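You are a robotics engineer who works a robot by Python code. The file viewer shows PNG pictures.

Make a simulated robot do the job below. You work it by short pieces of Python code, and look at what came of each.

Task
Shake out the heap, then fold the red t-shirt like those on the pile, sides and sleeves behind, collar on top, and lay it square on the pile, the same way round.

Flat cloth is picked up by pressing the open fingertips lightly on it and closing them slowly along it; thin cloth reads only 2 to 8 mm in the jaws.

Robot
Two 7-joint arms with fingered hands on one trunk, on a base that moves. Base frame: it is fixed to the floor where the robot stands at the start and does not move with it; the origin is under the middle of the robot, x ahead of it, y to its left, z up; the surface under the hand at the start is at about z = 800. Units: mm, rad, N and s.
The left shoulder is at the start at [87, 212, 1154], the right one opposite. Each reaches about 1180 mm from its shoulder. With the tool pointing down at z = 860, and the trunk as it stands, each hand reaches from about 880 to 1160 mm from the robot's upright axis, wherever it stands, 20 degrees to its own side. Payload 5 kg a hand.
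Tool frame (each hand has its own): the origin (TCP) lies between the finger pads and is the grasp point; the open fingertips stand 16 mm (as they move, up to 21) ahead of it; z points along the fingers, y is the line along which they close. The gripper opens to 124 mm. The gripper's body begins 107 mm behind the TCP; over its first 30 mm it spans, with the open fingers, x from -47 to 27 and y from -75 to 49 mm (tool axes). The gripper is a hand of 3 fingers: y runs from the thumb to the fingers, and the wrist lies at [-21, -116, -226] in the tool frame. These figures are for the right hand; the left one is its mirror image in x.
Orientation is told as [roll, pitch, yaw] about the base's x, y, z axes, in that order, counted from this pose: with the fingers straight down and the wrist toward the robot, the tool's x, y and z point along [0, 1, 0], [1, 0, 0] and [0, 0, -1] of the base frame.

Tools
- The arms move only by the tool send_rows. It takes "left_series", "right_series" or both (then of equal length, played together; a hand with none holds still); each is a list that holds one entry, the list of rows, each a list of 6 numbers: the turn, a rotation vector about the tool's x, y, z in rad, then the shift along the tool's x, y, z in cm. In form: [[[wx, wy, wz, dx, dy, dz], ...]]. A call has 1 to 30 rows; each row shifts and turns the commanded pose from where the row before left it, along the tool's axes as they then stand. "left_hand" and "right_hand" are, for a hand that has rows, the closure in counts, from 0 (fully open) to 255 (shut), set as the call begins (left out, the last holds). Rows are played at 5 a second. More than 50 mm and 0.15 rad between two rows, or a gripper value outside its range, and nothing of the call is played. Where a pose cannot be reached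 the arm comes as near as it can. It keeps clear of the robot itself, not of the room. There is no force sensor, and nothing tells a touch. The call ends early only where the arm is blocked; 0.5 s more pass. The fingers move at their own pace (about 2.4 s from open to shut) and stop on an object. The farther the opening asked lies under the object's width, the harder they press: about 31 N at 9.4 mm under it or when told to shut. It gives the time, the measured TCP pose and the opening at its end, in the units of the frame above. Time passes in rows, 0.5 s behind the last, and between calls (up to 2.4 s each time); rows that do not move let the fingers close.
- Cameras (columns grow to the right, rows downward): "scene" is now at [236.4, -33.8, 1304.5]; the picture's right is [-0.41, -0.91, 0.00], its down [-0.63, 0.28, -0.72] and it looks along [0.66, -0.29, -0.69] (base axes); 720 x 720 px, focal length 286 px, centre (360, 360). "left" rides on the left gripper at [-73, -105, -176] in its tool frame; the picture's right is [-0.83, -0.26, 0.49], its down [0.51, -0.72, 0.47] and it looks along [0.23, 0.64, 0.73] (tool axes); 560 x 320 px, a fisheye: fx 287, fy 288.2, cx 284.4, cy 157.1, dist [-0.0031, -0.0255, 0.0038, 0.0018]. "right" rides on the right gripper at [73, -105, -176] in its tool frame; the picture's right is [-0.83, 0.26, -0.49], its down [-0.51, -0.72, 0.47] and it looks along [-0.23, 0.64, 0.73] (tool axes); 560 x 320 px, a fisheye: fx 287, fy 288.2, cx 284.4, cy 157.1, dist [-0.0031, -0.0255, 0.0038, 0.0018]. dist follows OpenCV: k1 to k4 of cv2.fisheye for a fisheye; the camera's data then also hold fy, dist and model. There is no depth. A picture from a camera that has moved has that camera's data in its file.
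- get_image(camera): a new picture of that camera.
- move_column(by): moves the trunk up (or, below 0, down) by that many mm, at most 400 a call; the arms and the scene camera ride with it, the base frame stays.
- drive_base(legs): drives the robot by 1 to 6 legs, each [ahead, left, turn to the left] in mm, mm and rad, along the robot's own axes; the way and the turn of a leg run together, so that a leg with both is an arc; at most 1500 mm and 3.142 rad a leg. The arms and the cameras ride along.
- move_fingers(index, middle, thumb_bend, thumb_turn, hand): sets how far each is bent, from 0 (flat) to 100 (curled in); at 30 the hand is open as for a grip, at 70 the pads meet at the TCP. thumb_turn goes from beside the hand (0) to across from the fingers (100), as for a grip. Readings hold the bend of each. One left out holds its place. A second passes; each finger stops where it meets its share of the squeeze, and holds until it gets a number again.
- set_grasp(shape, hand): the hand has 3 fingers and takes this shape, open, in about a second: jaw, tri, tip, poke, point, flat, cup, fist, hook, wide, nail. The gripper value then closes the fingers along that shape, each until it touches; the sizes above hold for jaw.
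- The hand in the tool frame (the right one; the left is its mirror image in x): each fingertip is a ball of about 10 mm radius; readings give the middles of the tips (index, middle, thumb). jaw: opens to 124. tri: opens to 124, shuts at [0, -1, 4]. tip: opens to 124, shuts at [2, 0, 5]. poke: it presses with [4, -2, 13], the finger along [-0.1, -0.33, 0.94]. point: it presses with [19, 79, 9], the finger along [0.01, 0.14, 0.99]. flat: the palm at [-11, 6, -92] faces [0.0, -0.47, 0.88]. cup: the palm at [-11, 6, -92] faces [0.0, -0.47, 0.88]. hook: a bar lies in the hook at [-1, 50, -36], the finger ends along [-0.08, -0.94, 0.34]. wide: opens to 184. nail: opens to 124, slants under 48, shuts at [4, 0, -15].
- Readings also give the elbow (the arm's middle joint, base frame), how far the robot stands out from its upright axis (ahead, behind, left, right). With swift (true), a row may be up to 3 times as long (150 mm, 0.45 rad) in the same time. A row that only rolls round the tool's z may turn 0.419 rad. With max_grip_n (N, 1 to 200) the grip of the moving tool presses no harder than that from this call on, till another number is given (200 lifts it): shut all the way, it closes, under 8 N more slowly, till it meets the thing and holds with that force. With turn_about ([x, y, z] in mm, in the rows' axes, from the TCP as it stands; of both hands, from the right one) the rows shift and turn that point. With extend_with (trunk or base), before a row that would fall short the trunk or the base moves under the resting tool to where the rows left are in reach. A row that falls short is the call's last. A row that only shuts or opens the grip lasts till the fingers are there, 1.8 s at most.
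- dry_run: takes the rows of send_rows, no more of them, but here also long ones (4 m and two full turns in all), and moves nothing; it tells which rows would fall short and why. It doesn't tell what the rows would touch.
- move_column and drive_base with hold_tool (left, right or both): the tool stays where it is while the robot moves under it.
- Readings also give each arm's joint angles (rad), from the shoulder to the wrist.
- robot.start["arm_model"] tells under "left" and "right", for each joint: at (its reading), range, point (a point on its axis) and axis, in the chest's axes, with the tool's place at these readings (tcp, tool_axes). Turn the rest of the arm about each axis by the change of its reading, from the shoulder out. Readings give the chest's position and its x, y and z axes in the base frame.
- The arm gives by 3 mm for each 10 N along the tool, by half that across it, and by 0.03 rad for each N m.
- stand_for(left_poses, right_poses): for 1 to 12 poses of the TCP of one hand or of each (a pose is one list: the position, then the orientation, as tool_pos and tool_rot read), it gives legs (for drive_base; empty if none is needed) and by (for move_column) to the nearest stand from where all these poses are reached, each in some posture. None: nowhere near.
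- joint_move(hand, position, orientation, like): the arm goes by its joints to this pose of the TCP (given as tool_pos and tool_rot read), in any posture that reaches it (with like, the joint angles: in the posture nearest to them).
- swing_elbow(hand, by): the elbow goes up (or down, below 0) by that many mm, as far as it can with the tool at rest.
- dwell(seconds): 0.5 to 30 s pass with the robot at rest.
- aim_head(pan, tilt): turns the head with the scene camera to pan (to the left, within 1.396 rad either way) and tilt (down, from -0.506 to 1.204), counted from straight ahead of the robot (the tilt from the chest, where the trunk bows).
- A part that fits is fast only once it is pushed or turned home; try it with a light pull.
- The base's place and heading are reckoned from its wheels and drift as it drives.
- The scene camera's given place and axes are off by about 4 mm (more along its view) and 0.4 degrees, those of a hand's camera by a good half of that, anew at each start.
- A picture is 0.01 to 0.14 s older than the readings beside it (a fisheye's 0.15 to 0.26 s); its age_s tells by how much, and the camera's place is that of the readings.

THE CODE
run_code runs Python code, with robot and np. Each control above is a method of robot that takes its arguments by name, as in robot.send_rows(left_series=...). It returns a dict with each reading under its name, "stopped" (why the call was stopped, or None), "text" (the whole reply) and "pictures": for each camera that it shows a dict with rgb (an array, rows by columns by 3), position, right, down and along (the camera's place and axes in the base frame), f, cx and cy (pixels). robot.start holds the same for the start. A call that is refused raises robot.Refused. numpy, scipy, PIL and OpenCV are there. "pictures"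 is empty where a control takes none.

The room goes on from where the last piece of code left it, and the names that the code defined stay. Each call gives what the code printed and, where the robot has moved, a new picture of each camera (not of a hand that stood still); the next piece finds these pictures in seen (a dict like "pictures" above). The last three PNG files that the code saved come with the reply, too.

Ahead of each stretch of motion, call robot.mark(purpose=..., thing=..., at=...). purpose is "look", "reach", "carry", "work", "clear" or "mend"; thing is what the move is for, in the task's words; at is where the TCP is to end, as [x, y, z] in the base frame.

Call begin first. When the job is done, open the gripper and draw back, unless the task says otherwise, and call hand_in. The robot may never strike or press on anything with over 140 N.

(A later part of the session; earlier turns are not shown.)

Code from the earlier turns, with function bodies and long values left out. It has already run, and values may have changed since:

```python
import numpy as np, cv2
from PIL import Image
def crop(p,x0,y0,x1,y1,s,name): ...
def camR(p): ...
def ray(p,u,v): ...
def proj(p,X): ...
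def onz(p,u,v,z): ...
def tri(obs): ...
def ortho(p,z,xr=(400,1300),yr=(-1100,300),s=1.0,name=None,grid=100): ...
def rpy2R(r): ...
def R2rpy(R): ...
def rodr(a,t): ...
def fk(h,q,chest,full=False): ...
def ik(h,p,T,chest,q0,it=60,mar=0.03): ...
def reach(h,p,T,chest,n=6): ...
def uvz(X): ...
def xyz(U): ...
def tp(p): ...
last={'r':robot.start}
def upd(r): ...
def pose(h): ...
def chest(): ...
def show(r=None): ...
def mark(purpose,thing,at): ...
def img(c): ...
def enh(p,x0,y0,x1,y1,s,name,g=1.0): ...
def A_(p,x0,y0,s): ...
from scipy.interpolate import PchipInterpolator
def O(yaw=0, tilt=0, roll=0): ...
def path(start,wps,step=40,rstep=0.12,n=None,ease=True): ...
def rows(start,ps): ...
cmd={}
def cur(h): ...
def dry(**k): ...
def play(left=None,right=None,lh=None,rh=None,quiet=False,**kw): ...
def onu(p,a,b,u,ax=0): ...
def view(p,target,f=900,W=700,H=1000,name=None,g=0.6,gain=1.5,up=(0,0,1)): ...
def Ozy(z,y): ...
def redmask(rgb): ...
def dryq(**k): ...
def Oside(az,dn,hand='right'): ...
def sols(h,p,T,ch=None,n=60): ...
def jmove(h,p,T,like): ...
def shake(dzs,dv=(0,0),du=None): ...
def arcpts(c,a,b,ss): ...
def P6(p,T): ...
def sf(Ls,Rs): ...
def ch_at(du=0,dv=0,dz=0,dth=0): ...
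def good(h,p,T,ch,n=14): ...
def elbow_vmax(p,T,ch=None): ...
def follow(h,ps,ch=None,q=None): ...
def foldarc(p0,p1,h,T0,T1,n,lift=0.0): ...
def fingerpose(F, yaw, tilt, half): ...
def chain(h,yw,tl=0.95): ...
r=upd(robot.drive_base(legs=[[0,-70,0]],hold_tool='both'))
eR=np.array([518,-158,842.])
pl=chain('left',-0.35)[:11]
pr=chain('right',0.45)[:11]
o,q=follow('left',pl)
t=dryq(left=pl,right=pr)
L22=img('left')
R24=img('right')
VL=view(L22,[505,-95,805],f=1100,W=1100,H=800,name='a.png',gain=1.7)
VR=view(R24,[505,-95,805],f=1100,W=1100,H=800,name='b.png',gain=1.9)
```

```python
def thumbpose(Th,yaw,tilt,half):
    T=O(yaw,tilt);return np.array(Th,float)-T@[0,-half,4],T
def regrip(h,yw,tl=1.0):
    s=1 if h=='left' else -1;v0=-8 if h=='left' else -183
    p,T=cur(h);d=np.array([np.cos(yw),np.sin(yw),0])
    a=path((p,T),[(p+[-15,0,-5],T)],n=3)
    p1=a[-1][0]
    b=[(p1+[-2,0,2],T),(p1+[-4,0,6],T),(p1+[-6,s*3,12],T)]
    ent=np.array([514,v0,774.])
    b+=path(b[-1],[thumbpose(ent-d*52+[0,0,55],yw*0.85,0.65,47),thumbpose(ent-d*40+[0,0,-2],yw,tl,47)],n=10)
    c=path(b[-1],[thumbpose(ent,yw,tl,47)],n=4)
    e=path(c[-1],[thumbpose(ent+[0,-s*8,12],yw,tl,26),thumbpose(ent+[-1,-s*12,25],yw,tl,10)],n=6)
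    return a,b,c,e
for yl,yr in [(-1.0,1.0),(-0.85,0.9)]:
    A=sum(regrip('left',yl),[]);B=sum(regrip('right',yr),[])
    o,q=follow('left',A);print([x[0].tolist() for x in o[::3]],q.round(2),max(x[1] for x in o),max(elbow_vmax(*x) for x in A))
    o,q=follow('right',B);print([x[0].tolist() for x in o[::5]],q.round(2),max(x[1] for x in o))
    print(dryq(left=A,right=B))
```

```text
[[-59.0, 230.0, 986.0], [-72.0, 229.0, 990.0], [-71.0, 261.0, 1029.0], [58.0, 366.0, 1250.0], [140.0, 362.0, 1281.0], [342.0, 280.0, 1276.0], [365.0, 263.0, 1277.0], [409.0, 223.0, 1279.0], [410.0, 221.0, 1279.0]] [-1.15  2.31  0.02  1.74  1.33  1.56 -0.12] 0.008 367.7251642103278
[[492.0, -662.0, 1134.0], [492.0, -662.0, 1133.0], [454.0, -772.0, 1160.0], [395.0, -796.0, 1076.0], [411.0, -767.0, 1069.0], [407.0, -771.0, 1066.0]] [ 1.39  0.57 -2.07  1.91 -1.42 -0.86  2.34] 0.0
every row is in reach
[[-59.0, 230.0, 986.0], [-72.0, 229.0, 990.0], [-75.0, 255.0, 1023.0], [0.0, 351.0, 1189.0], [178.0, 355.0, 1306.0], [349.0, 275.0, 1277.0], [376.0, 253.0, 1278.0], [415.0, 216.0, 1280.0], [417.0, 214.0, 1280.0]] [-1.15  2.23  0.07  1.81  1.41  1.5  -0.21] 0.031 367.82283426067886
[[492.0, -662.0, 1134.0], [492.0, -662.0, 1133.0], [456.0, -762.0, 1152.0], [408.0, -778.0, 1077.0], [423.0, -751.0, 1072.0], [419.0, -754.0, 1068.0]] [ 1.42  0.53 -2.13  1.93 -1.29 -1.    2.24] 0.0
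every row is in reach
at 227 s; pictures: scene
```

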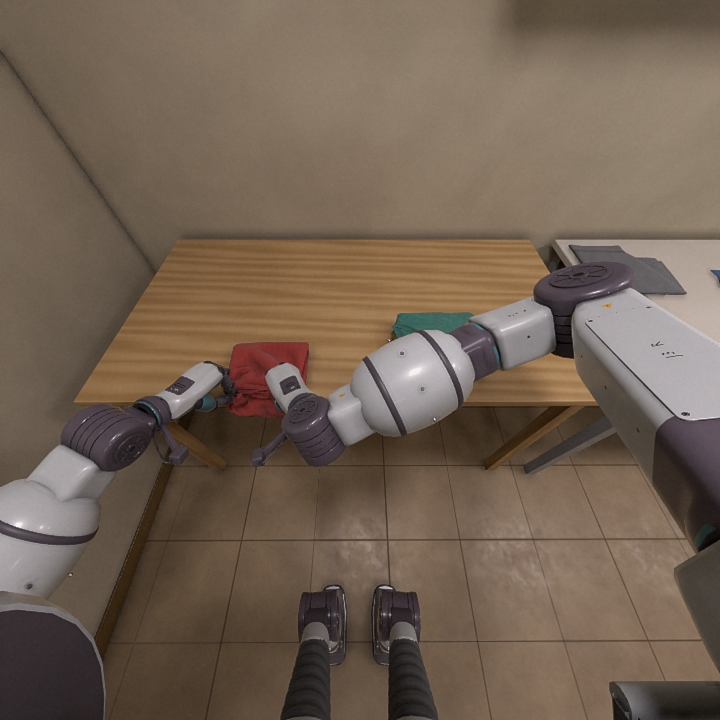

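```python
def regrip(h,yw,tl=1.0,half=47,mid=None):
    s=1 if h=='left' else -1;v0=-8 if h=='left' else -183
    p,T=cur(h);d=np.array([np.cos(yw),np.sin(yw),0])
    a=path((p,T),[(p+[-15,0,-5],T)],n=3)
    p1=a[-1][0]
    b=[(p1+[-2,0,2],T),(p1+[-4,0,6],T),(p1+[-6,s*3,12],T)]
    ent=np.array([514,v0,774.]);mid=mid or (yw*0.85,0.65)
    b+=path(b[-1],[thumbpose(ent-d*52+[0,0,55],mid[0],mid[1],half),thumbpose(ent-d*40+[0,0,-2],yw,tl,half)],n=10)
    c=path(b[-1],[thumbpose(ent,yw,tl,half)],n=4)
    e=path(c[-1],[thumbpose(ent+[0,-s*8,12],yw,tl,26),thumbpose(ent+[-1,-s*12,25],yw,tl,10)],n=6)
    return a,b,c,e
for yl,tl,mid in [(-1.0,0.75,(-1.0,0.35)),(-1.0,0.85,(-1.0,0.35)),(-1.15,0.8,(-1.1,0.35)),(-0.8,0.7,(-0.8,0.35)),(-0.3,0.95,(-0.1,0.6))]:
    A=sum(regrip('left',yl,tl,mid=mid),[])
    o,q=follow('left',A);print(yl,tl,[x[0].tolist() for x in o[6::3]],q.round(2),max(x[1] for x in o),dryq(left=A))
```

```text
-1.0 0.75 [[-60.0, 267.0, 1032.0], [81.0, 366.0, 1252.0], [76.0, 361.0, 1213.0], [15.0, 316.0, 1088.0], [31.0, 312.0, 1076.0], [32.0, 311.0, 1074.0], [24.0, 313.0, 1079.0]] [-0.    1.11 -0.19  1.86  2.75 -0.62 -1.99] 0.001 every row is in reach
-1.0 0.85 [[-58.0, 270.0, 1035.0], [89.0, 366.0, 1257.0], [19.0, 334.0, 1127.0], [-30.0, 252.0, 1000.0], [-14.0, 248.0, 992.0], [-13.0, 246.0, 989.0], [-21.0, 247.0, 992.0]] [-0.03  0.84  0.02  1.81  2.47 -0.82 -1.81] 0.001 every row is in reach
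-1.15 0.8 [[-57.0, 271.0, 1037.0], [84.0, 365.0, 1248.0], [42.0, 335.0, 1125.0], [6.0, 264.0, 1007.0], [18.0, 259.0, 998.0], [19.0, 257.0, 996.0], [13.0, 259.0, 999.0]] [ 0.06  0.89 -0.04  1.76  2.41 -0.95 -1.75] 0.001 every row is in reach
-0.8 0.7 [[-64.0, 260.0, 1024.0], [8.0, 343.0, 1156.0], [96.0, 366.0, 1259.0], [88.0, 358.0, 1202.0], [93.0, 352.0, 1177.0], [93.0, 351.0, 1174.0], [89.0, 354.0, 1184.0]] [ 0.3   1.39 -0.76  1.98  0.72  0.43  0.2 ] 0.001 every row is in reach
-0.3 0.95 [[-93.0, 216.0, 986.0], [-145.0, 134.0, 944.0], [-166.0, 146.0, 967.0], [-145.0, 186.0, 987.0], [-121.0, 181.0, 968.0], [-118.0, 177.0, 963.0], [-129.0, 175.0, 966.0]] [-0.27  0.63  0.03  2.06  0.44  0.23  0.08] 0.001 every row is in reach
at 227 s; pictures: scene
```

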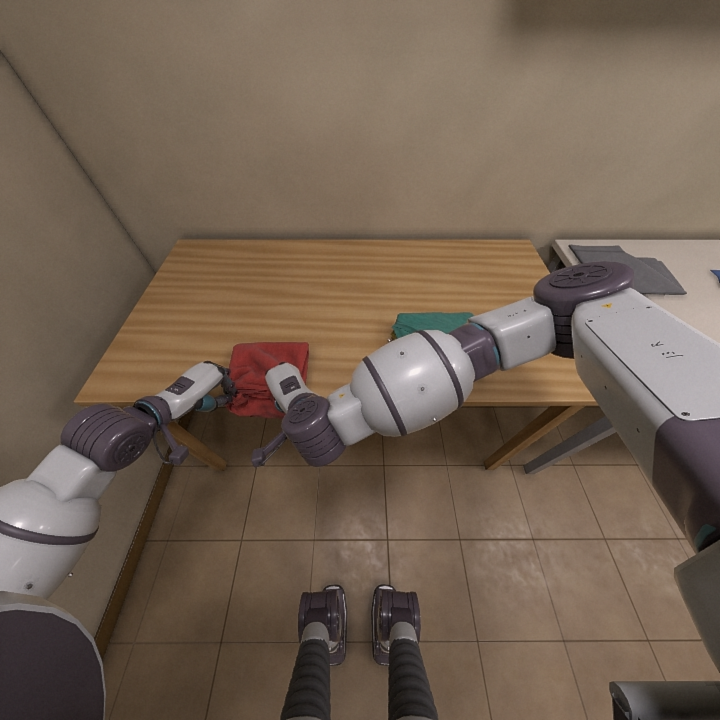

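```python
def regrip(h,yw,tl,mids,half=47):
    s=1 if h=='left' else -1;v0=-8 if h=='left' else -183
    p,T=cur(h);d=np.array([np.cos(yw),np.sin(yw),0])
    a=path((p,T),[(p+[-15,0,-5],T)],n=3)
    p1=a[-1][0]
    b=[(p1+[-2,0,2],T),(p1+[-4,0,6],T),(p1+[-5,s*3,14],T)]
    ent=np.array([514,v0,774.])
    w=[thumbpose(ent-np.array([np.cos(y),np.sin(y),0])*dd+[0,0,dz],y,t,half) for y,t,dd,dz in mids]
    b+=path(b[-1],w+[thumbpose(ent-d*40+[0,0,-2],yw,tl,half)],n=13)
    c=path(b[-1],[thumbpose(ent,yw,tl,half)],n=4)
    e=path(c[-1],[thumbpose(ent+[0,-s*8,12],yw,tl,26),thumbpose(ent+[-1,-s*12,25],yw,tl,10)],n=6)
    return a,b,c,e
for yl,tl,mids in [(-1.15,0.85,[(-0.75,0.05,55,90),(-1.2,0.3,55,62)]),(-1.1,0.85,[(-0.8,0.15,55,85),(-1.15,0.4,55,55)])]:
    GL=regrip('left',yl,tl,mids);A=sum(GL,[])
    o,q=follow('left',A);print(yl,tl,[x[0].tolist() for x in o[6::2]],q.round(2),max(x[1] for x in o))
    GR=regrip('right',1.0,1.0,[(0.85,0.6,52,58)]);B=sum(GR,[]);print(dryq(left=A,right=B))
    print([ (p+T@[0,47,5]).round().tolist() for p,T in GL[1][3::2]])
    print([ (p+T@[0,-47,5]).round().tolist() for p,T in GL[1][3::2]])
print([ (p+T@[0,47,5]).round().tolist() for p,T in GR[1][3::2]]);print([ (p+T@[0,-47,5]).round().tolist() for p,T in GR[1][3::2]])
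```

```text
-1.15 0.85 [[-46.0, 270.0, 1030.0], [17.0, 325.0, 1105.0], [66.0, 348.0, 1162.0], [63.0, 346.0, 1153.0], [40.0, 319.0, 1089.0], [7.0, 274.0, 1020.0], [-5.0, 228.0, 967.0], [2.0, 224.0, 962.0], [10.0, 220.0, 957.0], [7.0, 220.0, 957.0], [3.0, 221.0, 959.0], [-0.0, 222.0, 961.0]] [ 0.07  0.76  0.06  1.74  2.32 -1.06 -1.69] 0.001
every row is in reach
[[546.0, -34.0, 869.0], [545.0, -33.0, 871.0], [541.0, -36.0, 869.0], [533.0, -39.0, 867.0], [527.0, -39.0, 862.0], [525.0, -34.0, 854.0], [523.0, -29.0, 842.0]]
[[464.0, 4.0, 842.0], [469.0, 20.0, 856.0], [477.0, 32.0, 861.0], [488.0, 41.0, 846.0], [495.0, 41.0, 824.0], [496.0, 35.0, 797.0], [498.0, 28.0, 771.0]]
-1.1 0.85 [[-52.0, 268.0, 1030.0], [1.0, 324.0, 1109.0], [63.0, 356.0, 1193.0], [51.0, 350.0, 1168.0], [25.0, 317.0, 1086.0], [-5.0, 272.0, 1019.0], [-16.0, 227.0, 969.0], [-8.0, 224.0, 964.0], [-0.0, 220.0, 959.0], [-3.0, 220.0, 959.0], [-8.0, 220.0, 960.0], [-11.0, 222.0, 962.0]] [ 0.03  0.76  0.07  1.76  2.33 -1.   -1.7 ] 0.001
every row is in reach
[[545.0, -34.0, 870.0], [544.0, -34.0, 874.0], [540.0, -35.0, 872.0], [533.0, -36.0, 870.0], [527.0, -36.0, 863.0], [526.0, -32.0, 854.0], [524.0, -28.0, 842.0]]
[[464.0, 3.0, 841.0], [469.0, 18.0, 852.0], [476.0, 32.0, 858.0], [485.0, 40.0, 843.0], [492.0, 40.0, 821.0], [494.0, 34.0, 796.0], [496.0, 27.0, 771.0]]
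[[539.0, -145.0, 867.0], [538.0, -154.0, 875.0], [535.0, -161.0, 881.0], [531.0, -164.0, 885.0], [527.0, -167.0, 881.0], [524.0, -171.0, 867.0], [520.0, -173.0, 851.0]]
[[462.0, -187.0, 832.0], [468.0, -201.0, 835.0], [474.0, -215.0, 834.0], [481.0, -222.0, 830.0], [485.0, -221.0, 816.0], [489.0, -219.0, 794.0], [493.0, -216.0, 771.0]]
at 227 s; pictures: scene
```

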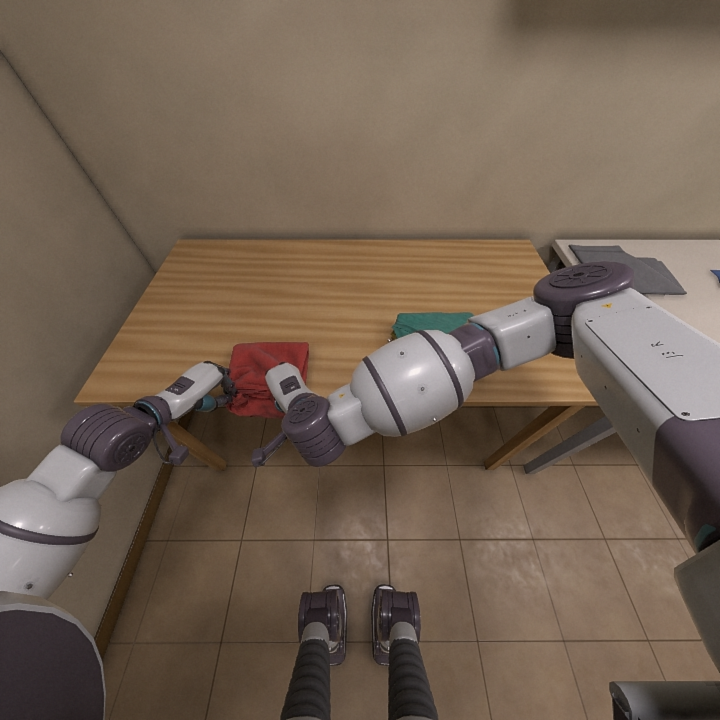

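```python
GL=regrip('left',-1.15,0.85,[(-0.75,0.05,55,90),(-1.2,0.3,55,62)]);GR=regrip('right',1.0,1.0,[(0.85,0.6,52,58)])
mark('work','red t-shirt hem',GR[0][-1][0])
play(left=GL[0],right=GR[0],quiet=True)
mark('reach','folded red t-shirt',GR[1][-1][0])
play(left=GL[1],right=GR[1],lh=101,rh=101);print(last['r']['stands out'])
S23=img('scene');L23=img('left');R25=img('right')
ortho(S23,820,xr=(420,800),yr=(-280,100),s=2.5,name='a.png',grid=50);
VL=view(L23,[510,-60,800],f=800,W=1100,H=800,name='b.png',gain=1.7)
VR=view(R25,[510,-130,800],f=800,W=1100,H=800,name='c.png',gain=1.9)
```

```text
t 231.5 stopped None base [-64.4, -316.2, -0.247] trunk [-487.0, 76.0]
left [510.9   2.8 809.5] [ 0.003 -0.852 -1.148] w 74.0 elbow [ -5. 213. 952.] q [0.059, 0.731, 0.134, 1.705, 2.29, -1.138, -1.676]
right [ 505.  -199.4  812.3] [ 0.011 -0.998  0.993] w 74.7 elbow [ 392. -798. 1073.] q [1.395, 0.637, -2.08, 1.951, -1.464, -0.85, 2.363]
[540.0, 260.0, 630.0, 560.0]
at 232 s; pictures: scene, right, left, a.png, b.png, c.png
```

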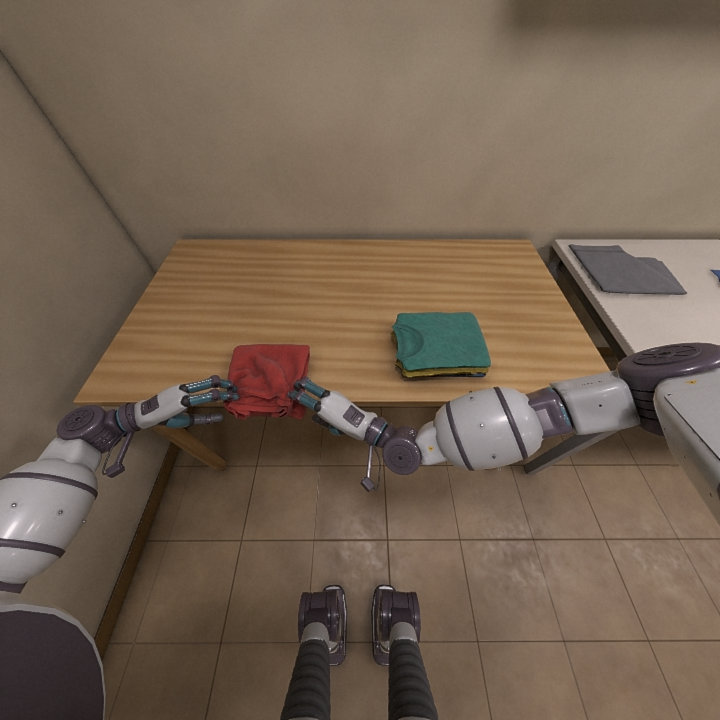

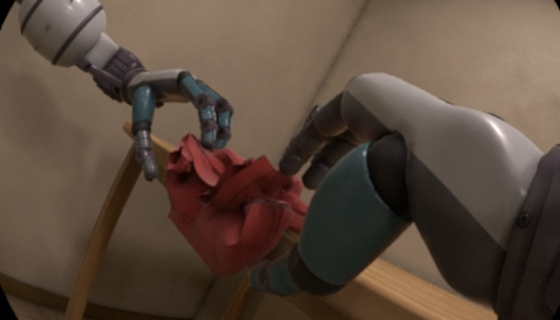

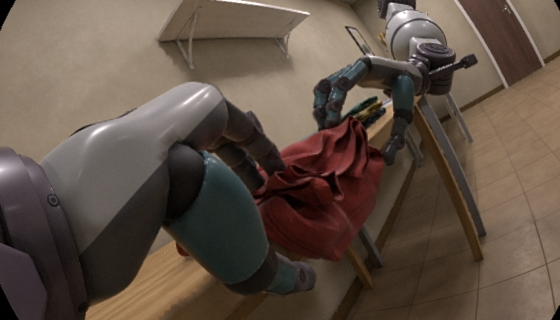

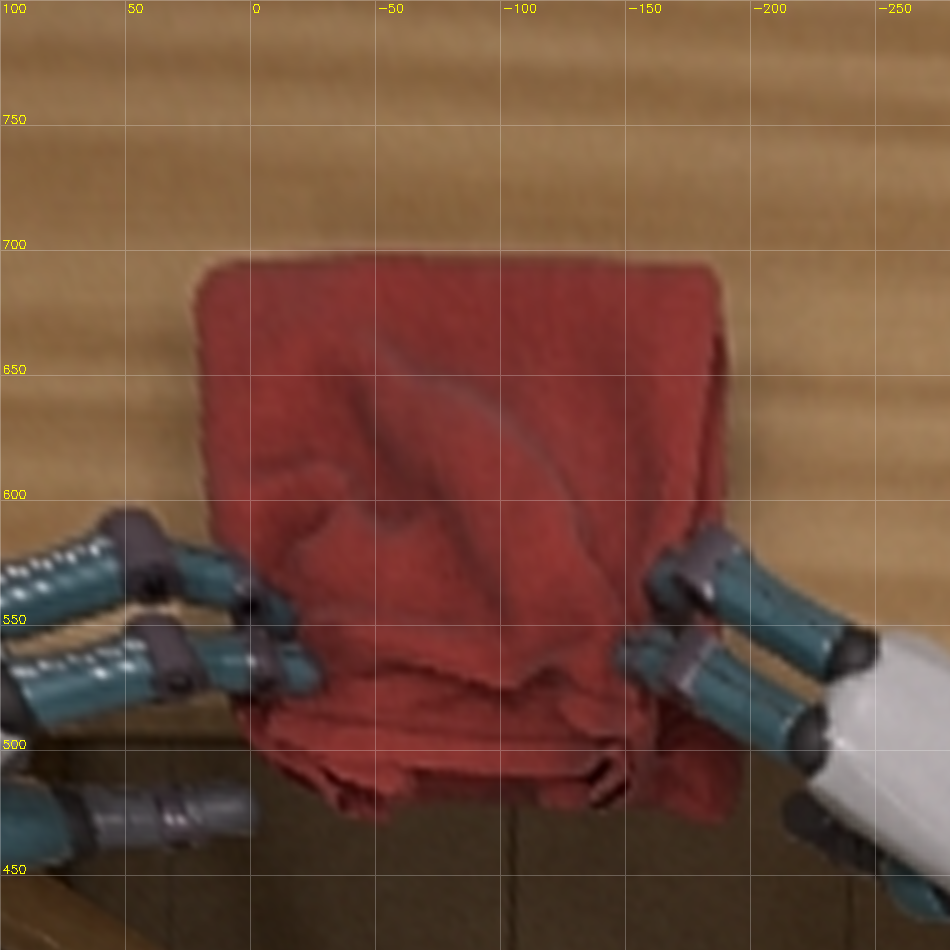

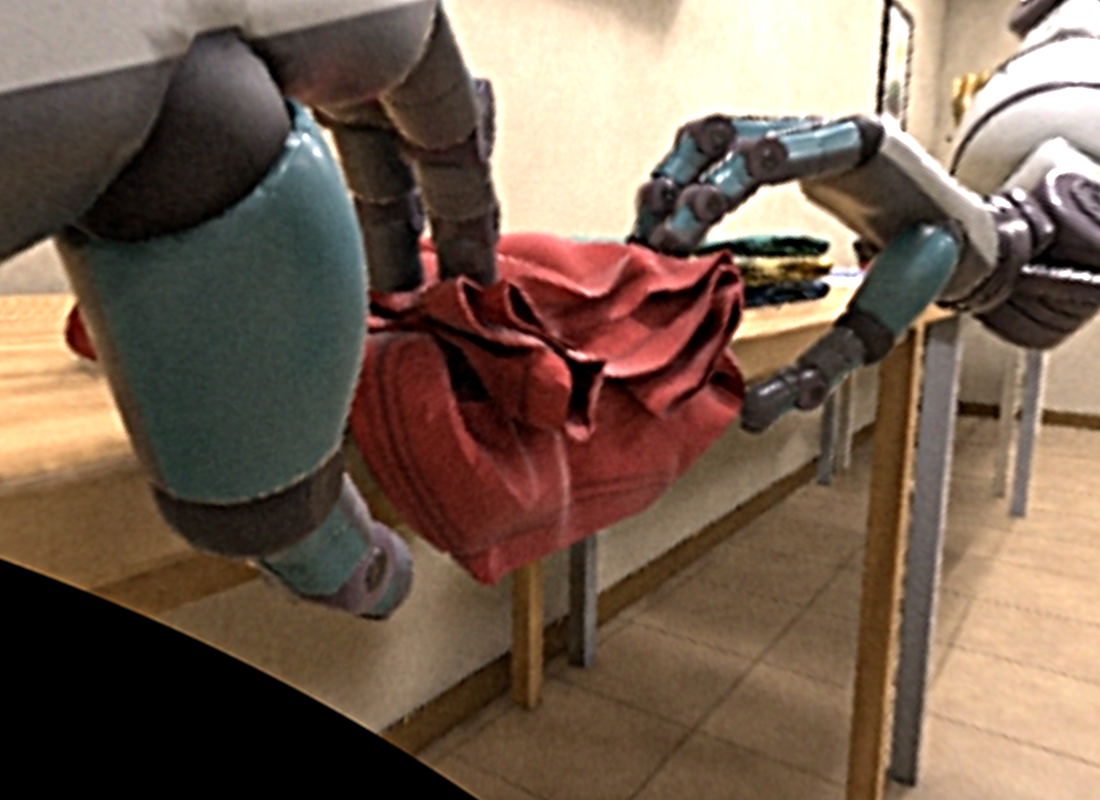

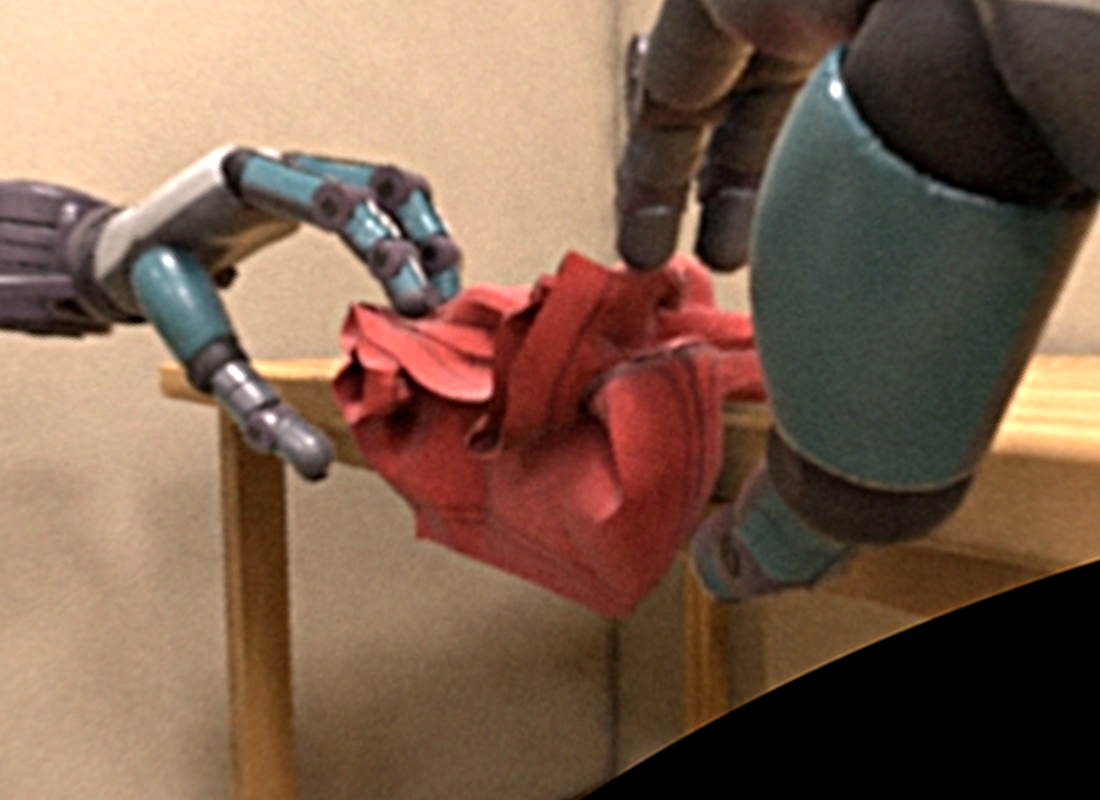

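```python
S=img('scene');L=img('left');R=img('right')
show()
Image.fromarray(S['rgb']).save('s.png')
VL=view(L,[515,-50,800],f=650,W=1000,H=700,name='vl.png',gain=1.3)
VR=view(R,[515,-150,800],f=650,W=1000,H=700,name='vr.png',gain=1.3)
print(L['position'],R['position'],S['position'])
```

```text
t 231.5 stopped None base [-64.4, -316.2, -0.247] trunk [-487.0, 76.0]
left [510.9   2.8 809.5] [ 0.003 -0.852 -1.148] w 74.0 elbow [ -5. 213. 952.] q [0.059, 0.731, 0.134, 1.705, 2.29, -1.138, -1.676]
right [ 505.  -199.4  812.3] [ 0.011 -0.998  0.993] w 74.7 elbow [ 392. -798. 1073.] q [1.395, 0.637, -2.08, 1.951, -1.464, -0.85, 2.363]
[362.03038995 155.06323469 847.2       ] [ 332.56847176 -333.4424412   819.        ] [ 189.34840497 -324.26298206 1446.9       ]
at 232 s; pictures: s.png, vl.png, vr.png
```

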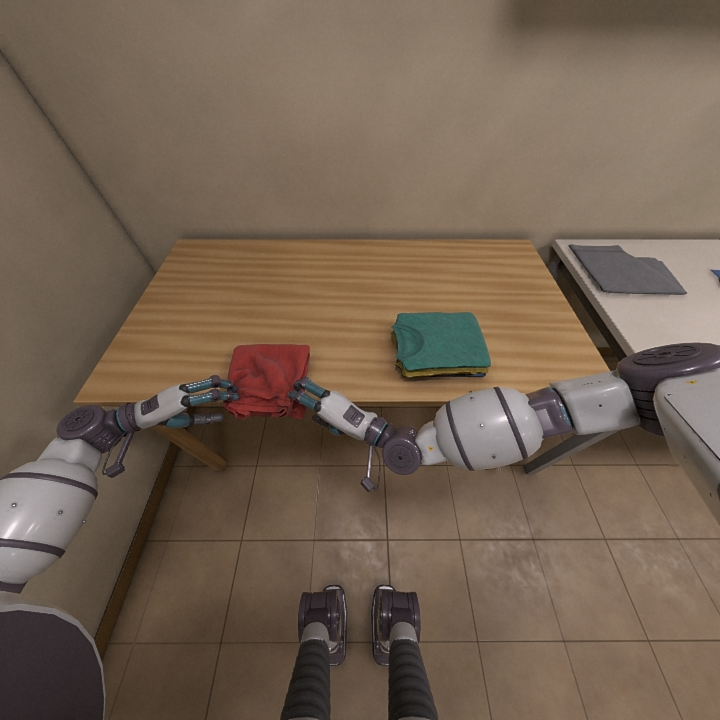

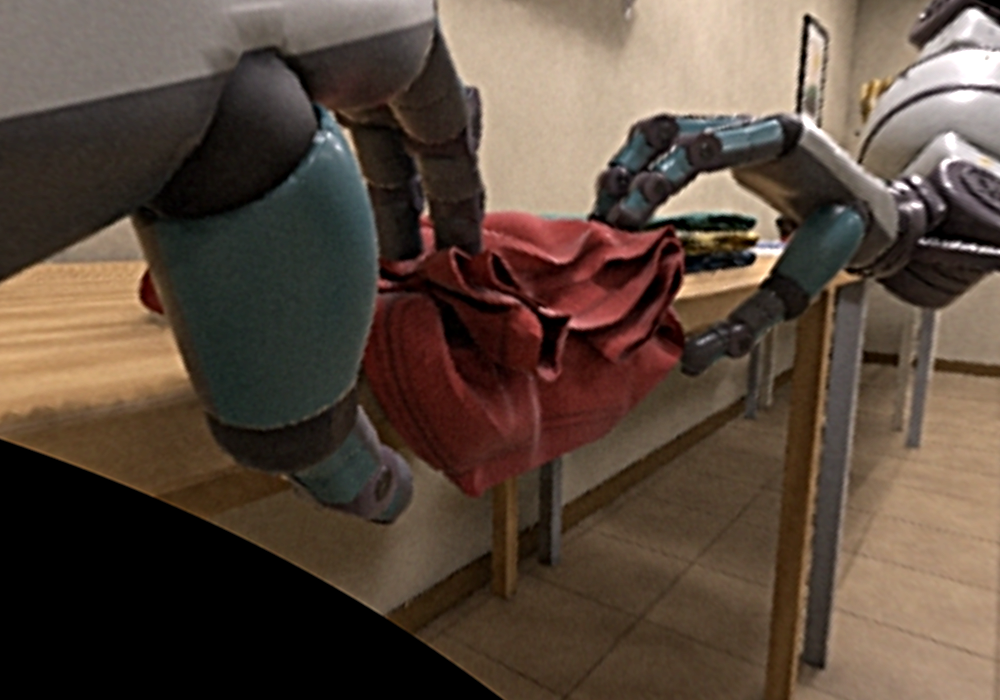

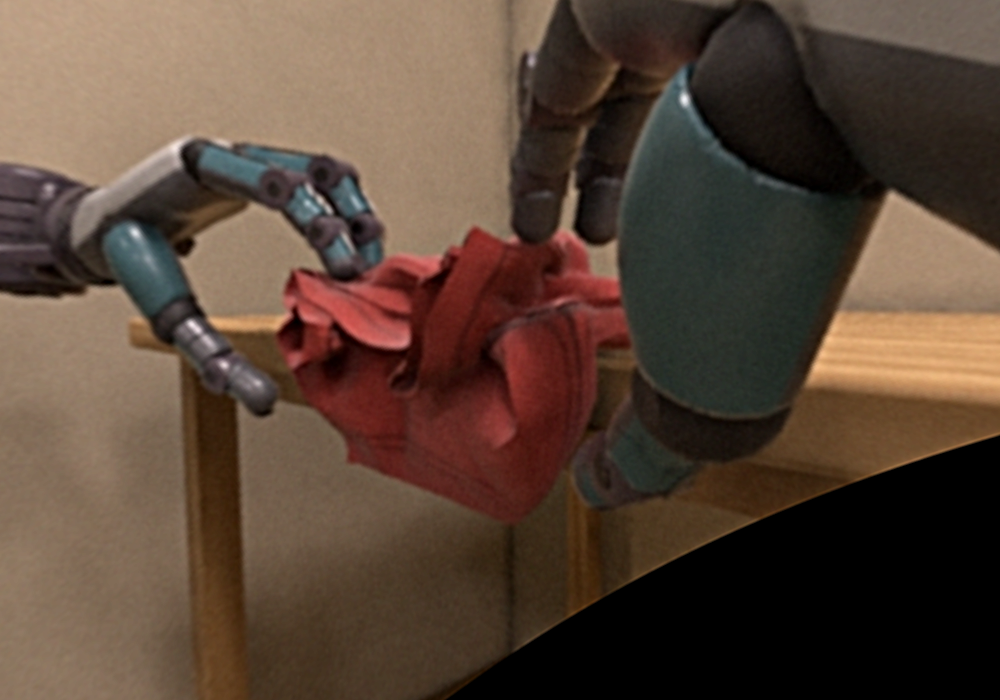

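```python
pl,Tl=thumbpose([509,4,773],-1.15,0.85,42)
pr,Tr=thumbpose([509,-189,773],1.0,1.0,47)
pr0,_=thumbpose([506,-206,771],1.0,1.0,47)
pl0,_=thumbpose([506,18,771],-1.15,0.85,44)
Lp=path(cur('left'),[(pl0,Tl),(pl,Tl)],n=4);Rp=path(cur('right'),[(pr0,Tr),(pr,Tr)],n=4)
print(pl,pr,dryq(left=Lp,right=Rp))
mark('reach','red t-shirt',pr)
r=play(left=Lp,right=Rp,lh=122,rh=101)
S=img('scene');L=img('left');R=img('right')
VL=view(L,[515,-50,800],f=650,W=1000,H=700,name='vl.png',gain=1.3)
VR=view(R,[515,-150,800],f=650,W=1000,H=700,name='vr.png',gain=1.3)
enh(S,190,320,350,450,6,'s.png')
```

```text
[519.09542826 -18.55820365 807.1937096 ] [ 520.90195449 -170.46380414  814.71034551] every row is in reach
t 232.8 stopped None base [-64.4, -316.2, -0.247] trunk [-487.0, 76.0]
left [520.5 -18.6 806.9] [ 1.000e-03 -8.500e-01 -1.148e+00] w 63.6 elbow [  3. 209. 947.] q [0.086, 0.726, 0.089, 1.719, 2.271, -1.098, -1.665]
right [ 522.2 -170.7  814.3] [ 0.01  -0.998  0.992] w 74.7 elbow [ 407. -774. 1069.] q [1.403, 0.578, -2.059, 1.909, -1.417, -0.838, 2.353]
at 233 s; pictures: scene, right, left, vl.png, vr.png, s.png
```

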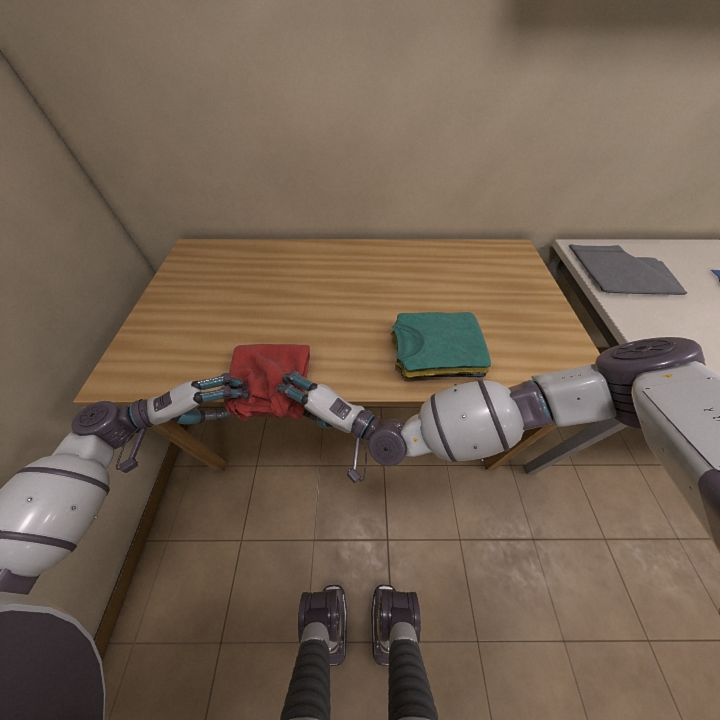

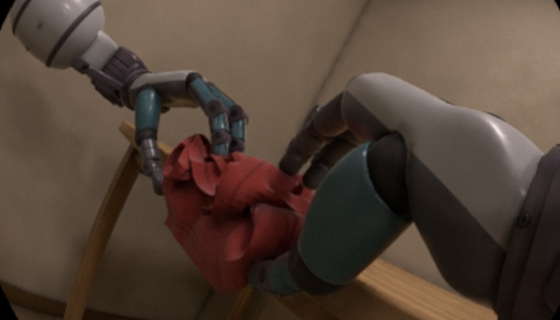

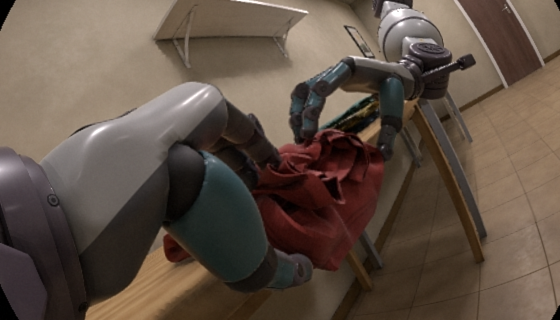

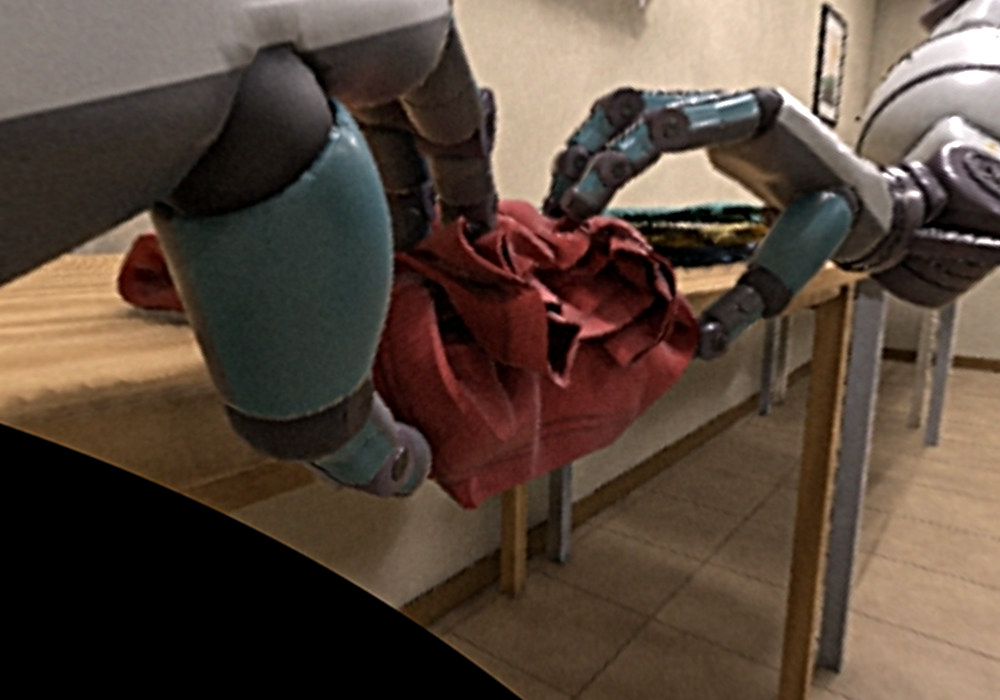

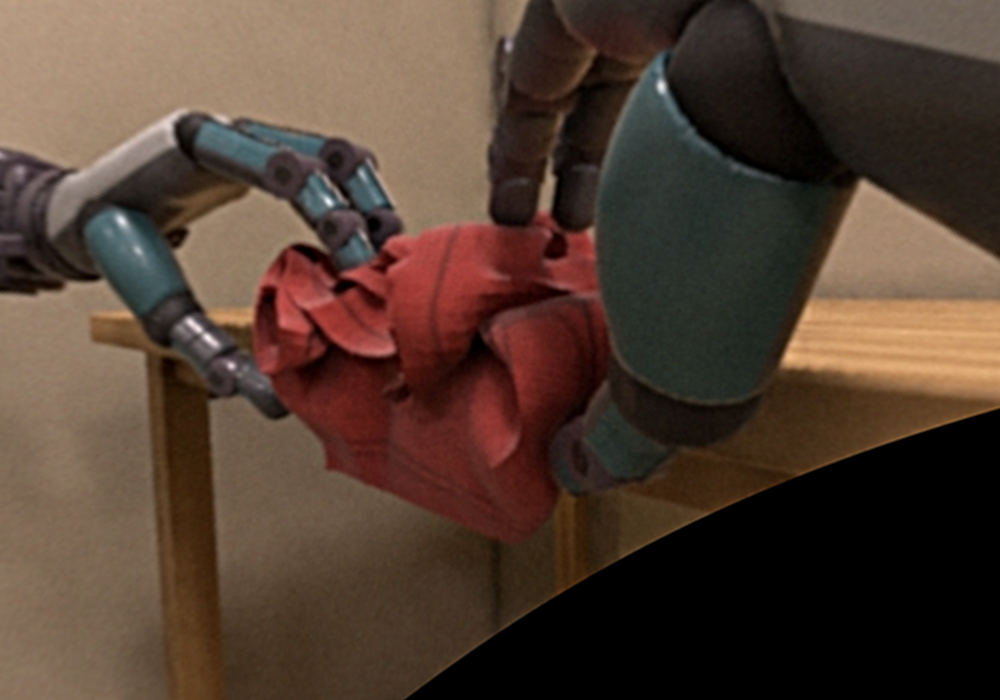

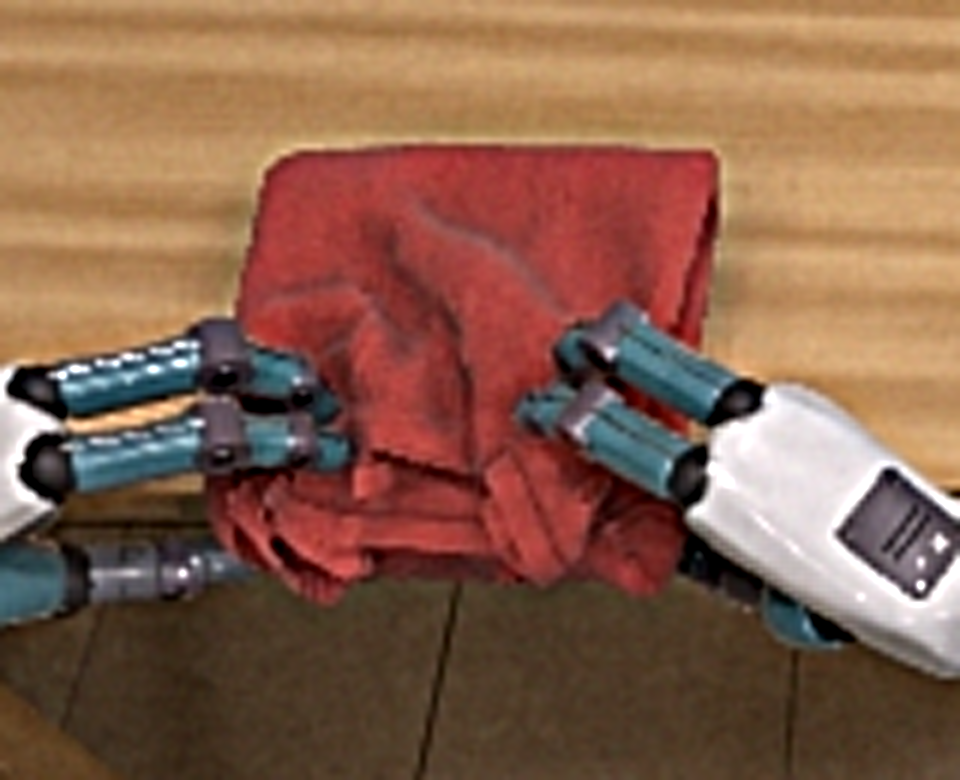

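```python
def scoop(th0,thm,th1,h0,yaw,tilt,n):
    hs=np.linspace(h0,10.5,n+1)[1:];s=(h0-hs)/(h0-10.5)
    f=PchipInterpolator([0,0.5,1],np.array([th0,thm,th1],float))
    return [thumbpose(f(a),yaw,tilt,h) for a,h in zip(s,hs)]
Lp=scoop([509,4,773],[512,-12,780],[513,-21,799],42,-1.15,0.85,6)
Rp=scoop([509,-189,773],[513,-174,780],[513,-166,799],47,1.0,1.0,7)
Lp+= [Lp[-1]]*4;Rp+=[Rp[-1]]*3
for a,b in zip(Lp,Rp): print(a[0].round(),b[0].round())
print(dryq(left=Lp,right=Rp))
r=play(left=Lp,right=Rp,lh=255,rh=255)
S=img('scene');L=img('left');R=img('right')
VL=view(L,[515,-50,800],f=650,W=1000,H=700,name='vl.png',gain=1.3)
VR=view(R,[515,-150,800],f=650,W=1000,H=700,name='vr.png',gain=1.3)
enh(S,190,320,350,450,6,'s.png')
```

```text
[519. -22. 804.] [ 521. -168.  811.]
[519. -24. 803.] [ 521. -166.  809.]
[518. -25. 802.] [ 520. -164.  807.]
[517. -26. 803.] [ 519. -163.  806.]
[516. -25. 806.] [ 517. -163.  806.]
[515. -25. 810.] [ 516. -163.  808.]
[515. -25. 810.] [ 514. -164.  810.]
[515. -25. 810.] [ 514. -164.  810.]
[515. -25. 810.] [ 514. -164.  810.]
[515. -25. 810.] [ 514. -164.  810.]
every row is in reach
t 235.4 stopped None base [-64.4, -316.2, -0.247] trunk [-487.0, 76.0]
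left [516.3 -24.8 810.2] [ 0.004 -0.853 -1.15 ] w 16.3 elbow [ -2. 207. 946.] q [0.075, 0.721, 0.094, 1.74, 2.265, -1.089, -1.658]
right [ 514.9 -164.2  810.6] [ 0.009 -1.002  0.993] w 8.1 elbow [ 405. -769. 1061.] q [1.382, 0.567, -2.053, 1.906, -1.417, -0.843, 2.335]
at 235 s; pictures: scene, right, left, vl.png, vr.png, s.png
```

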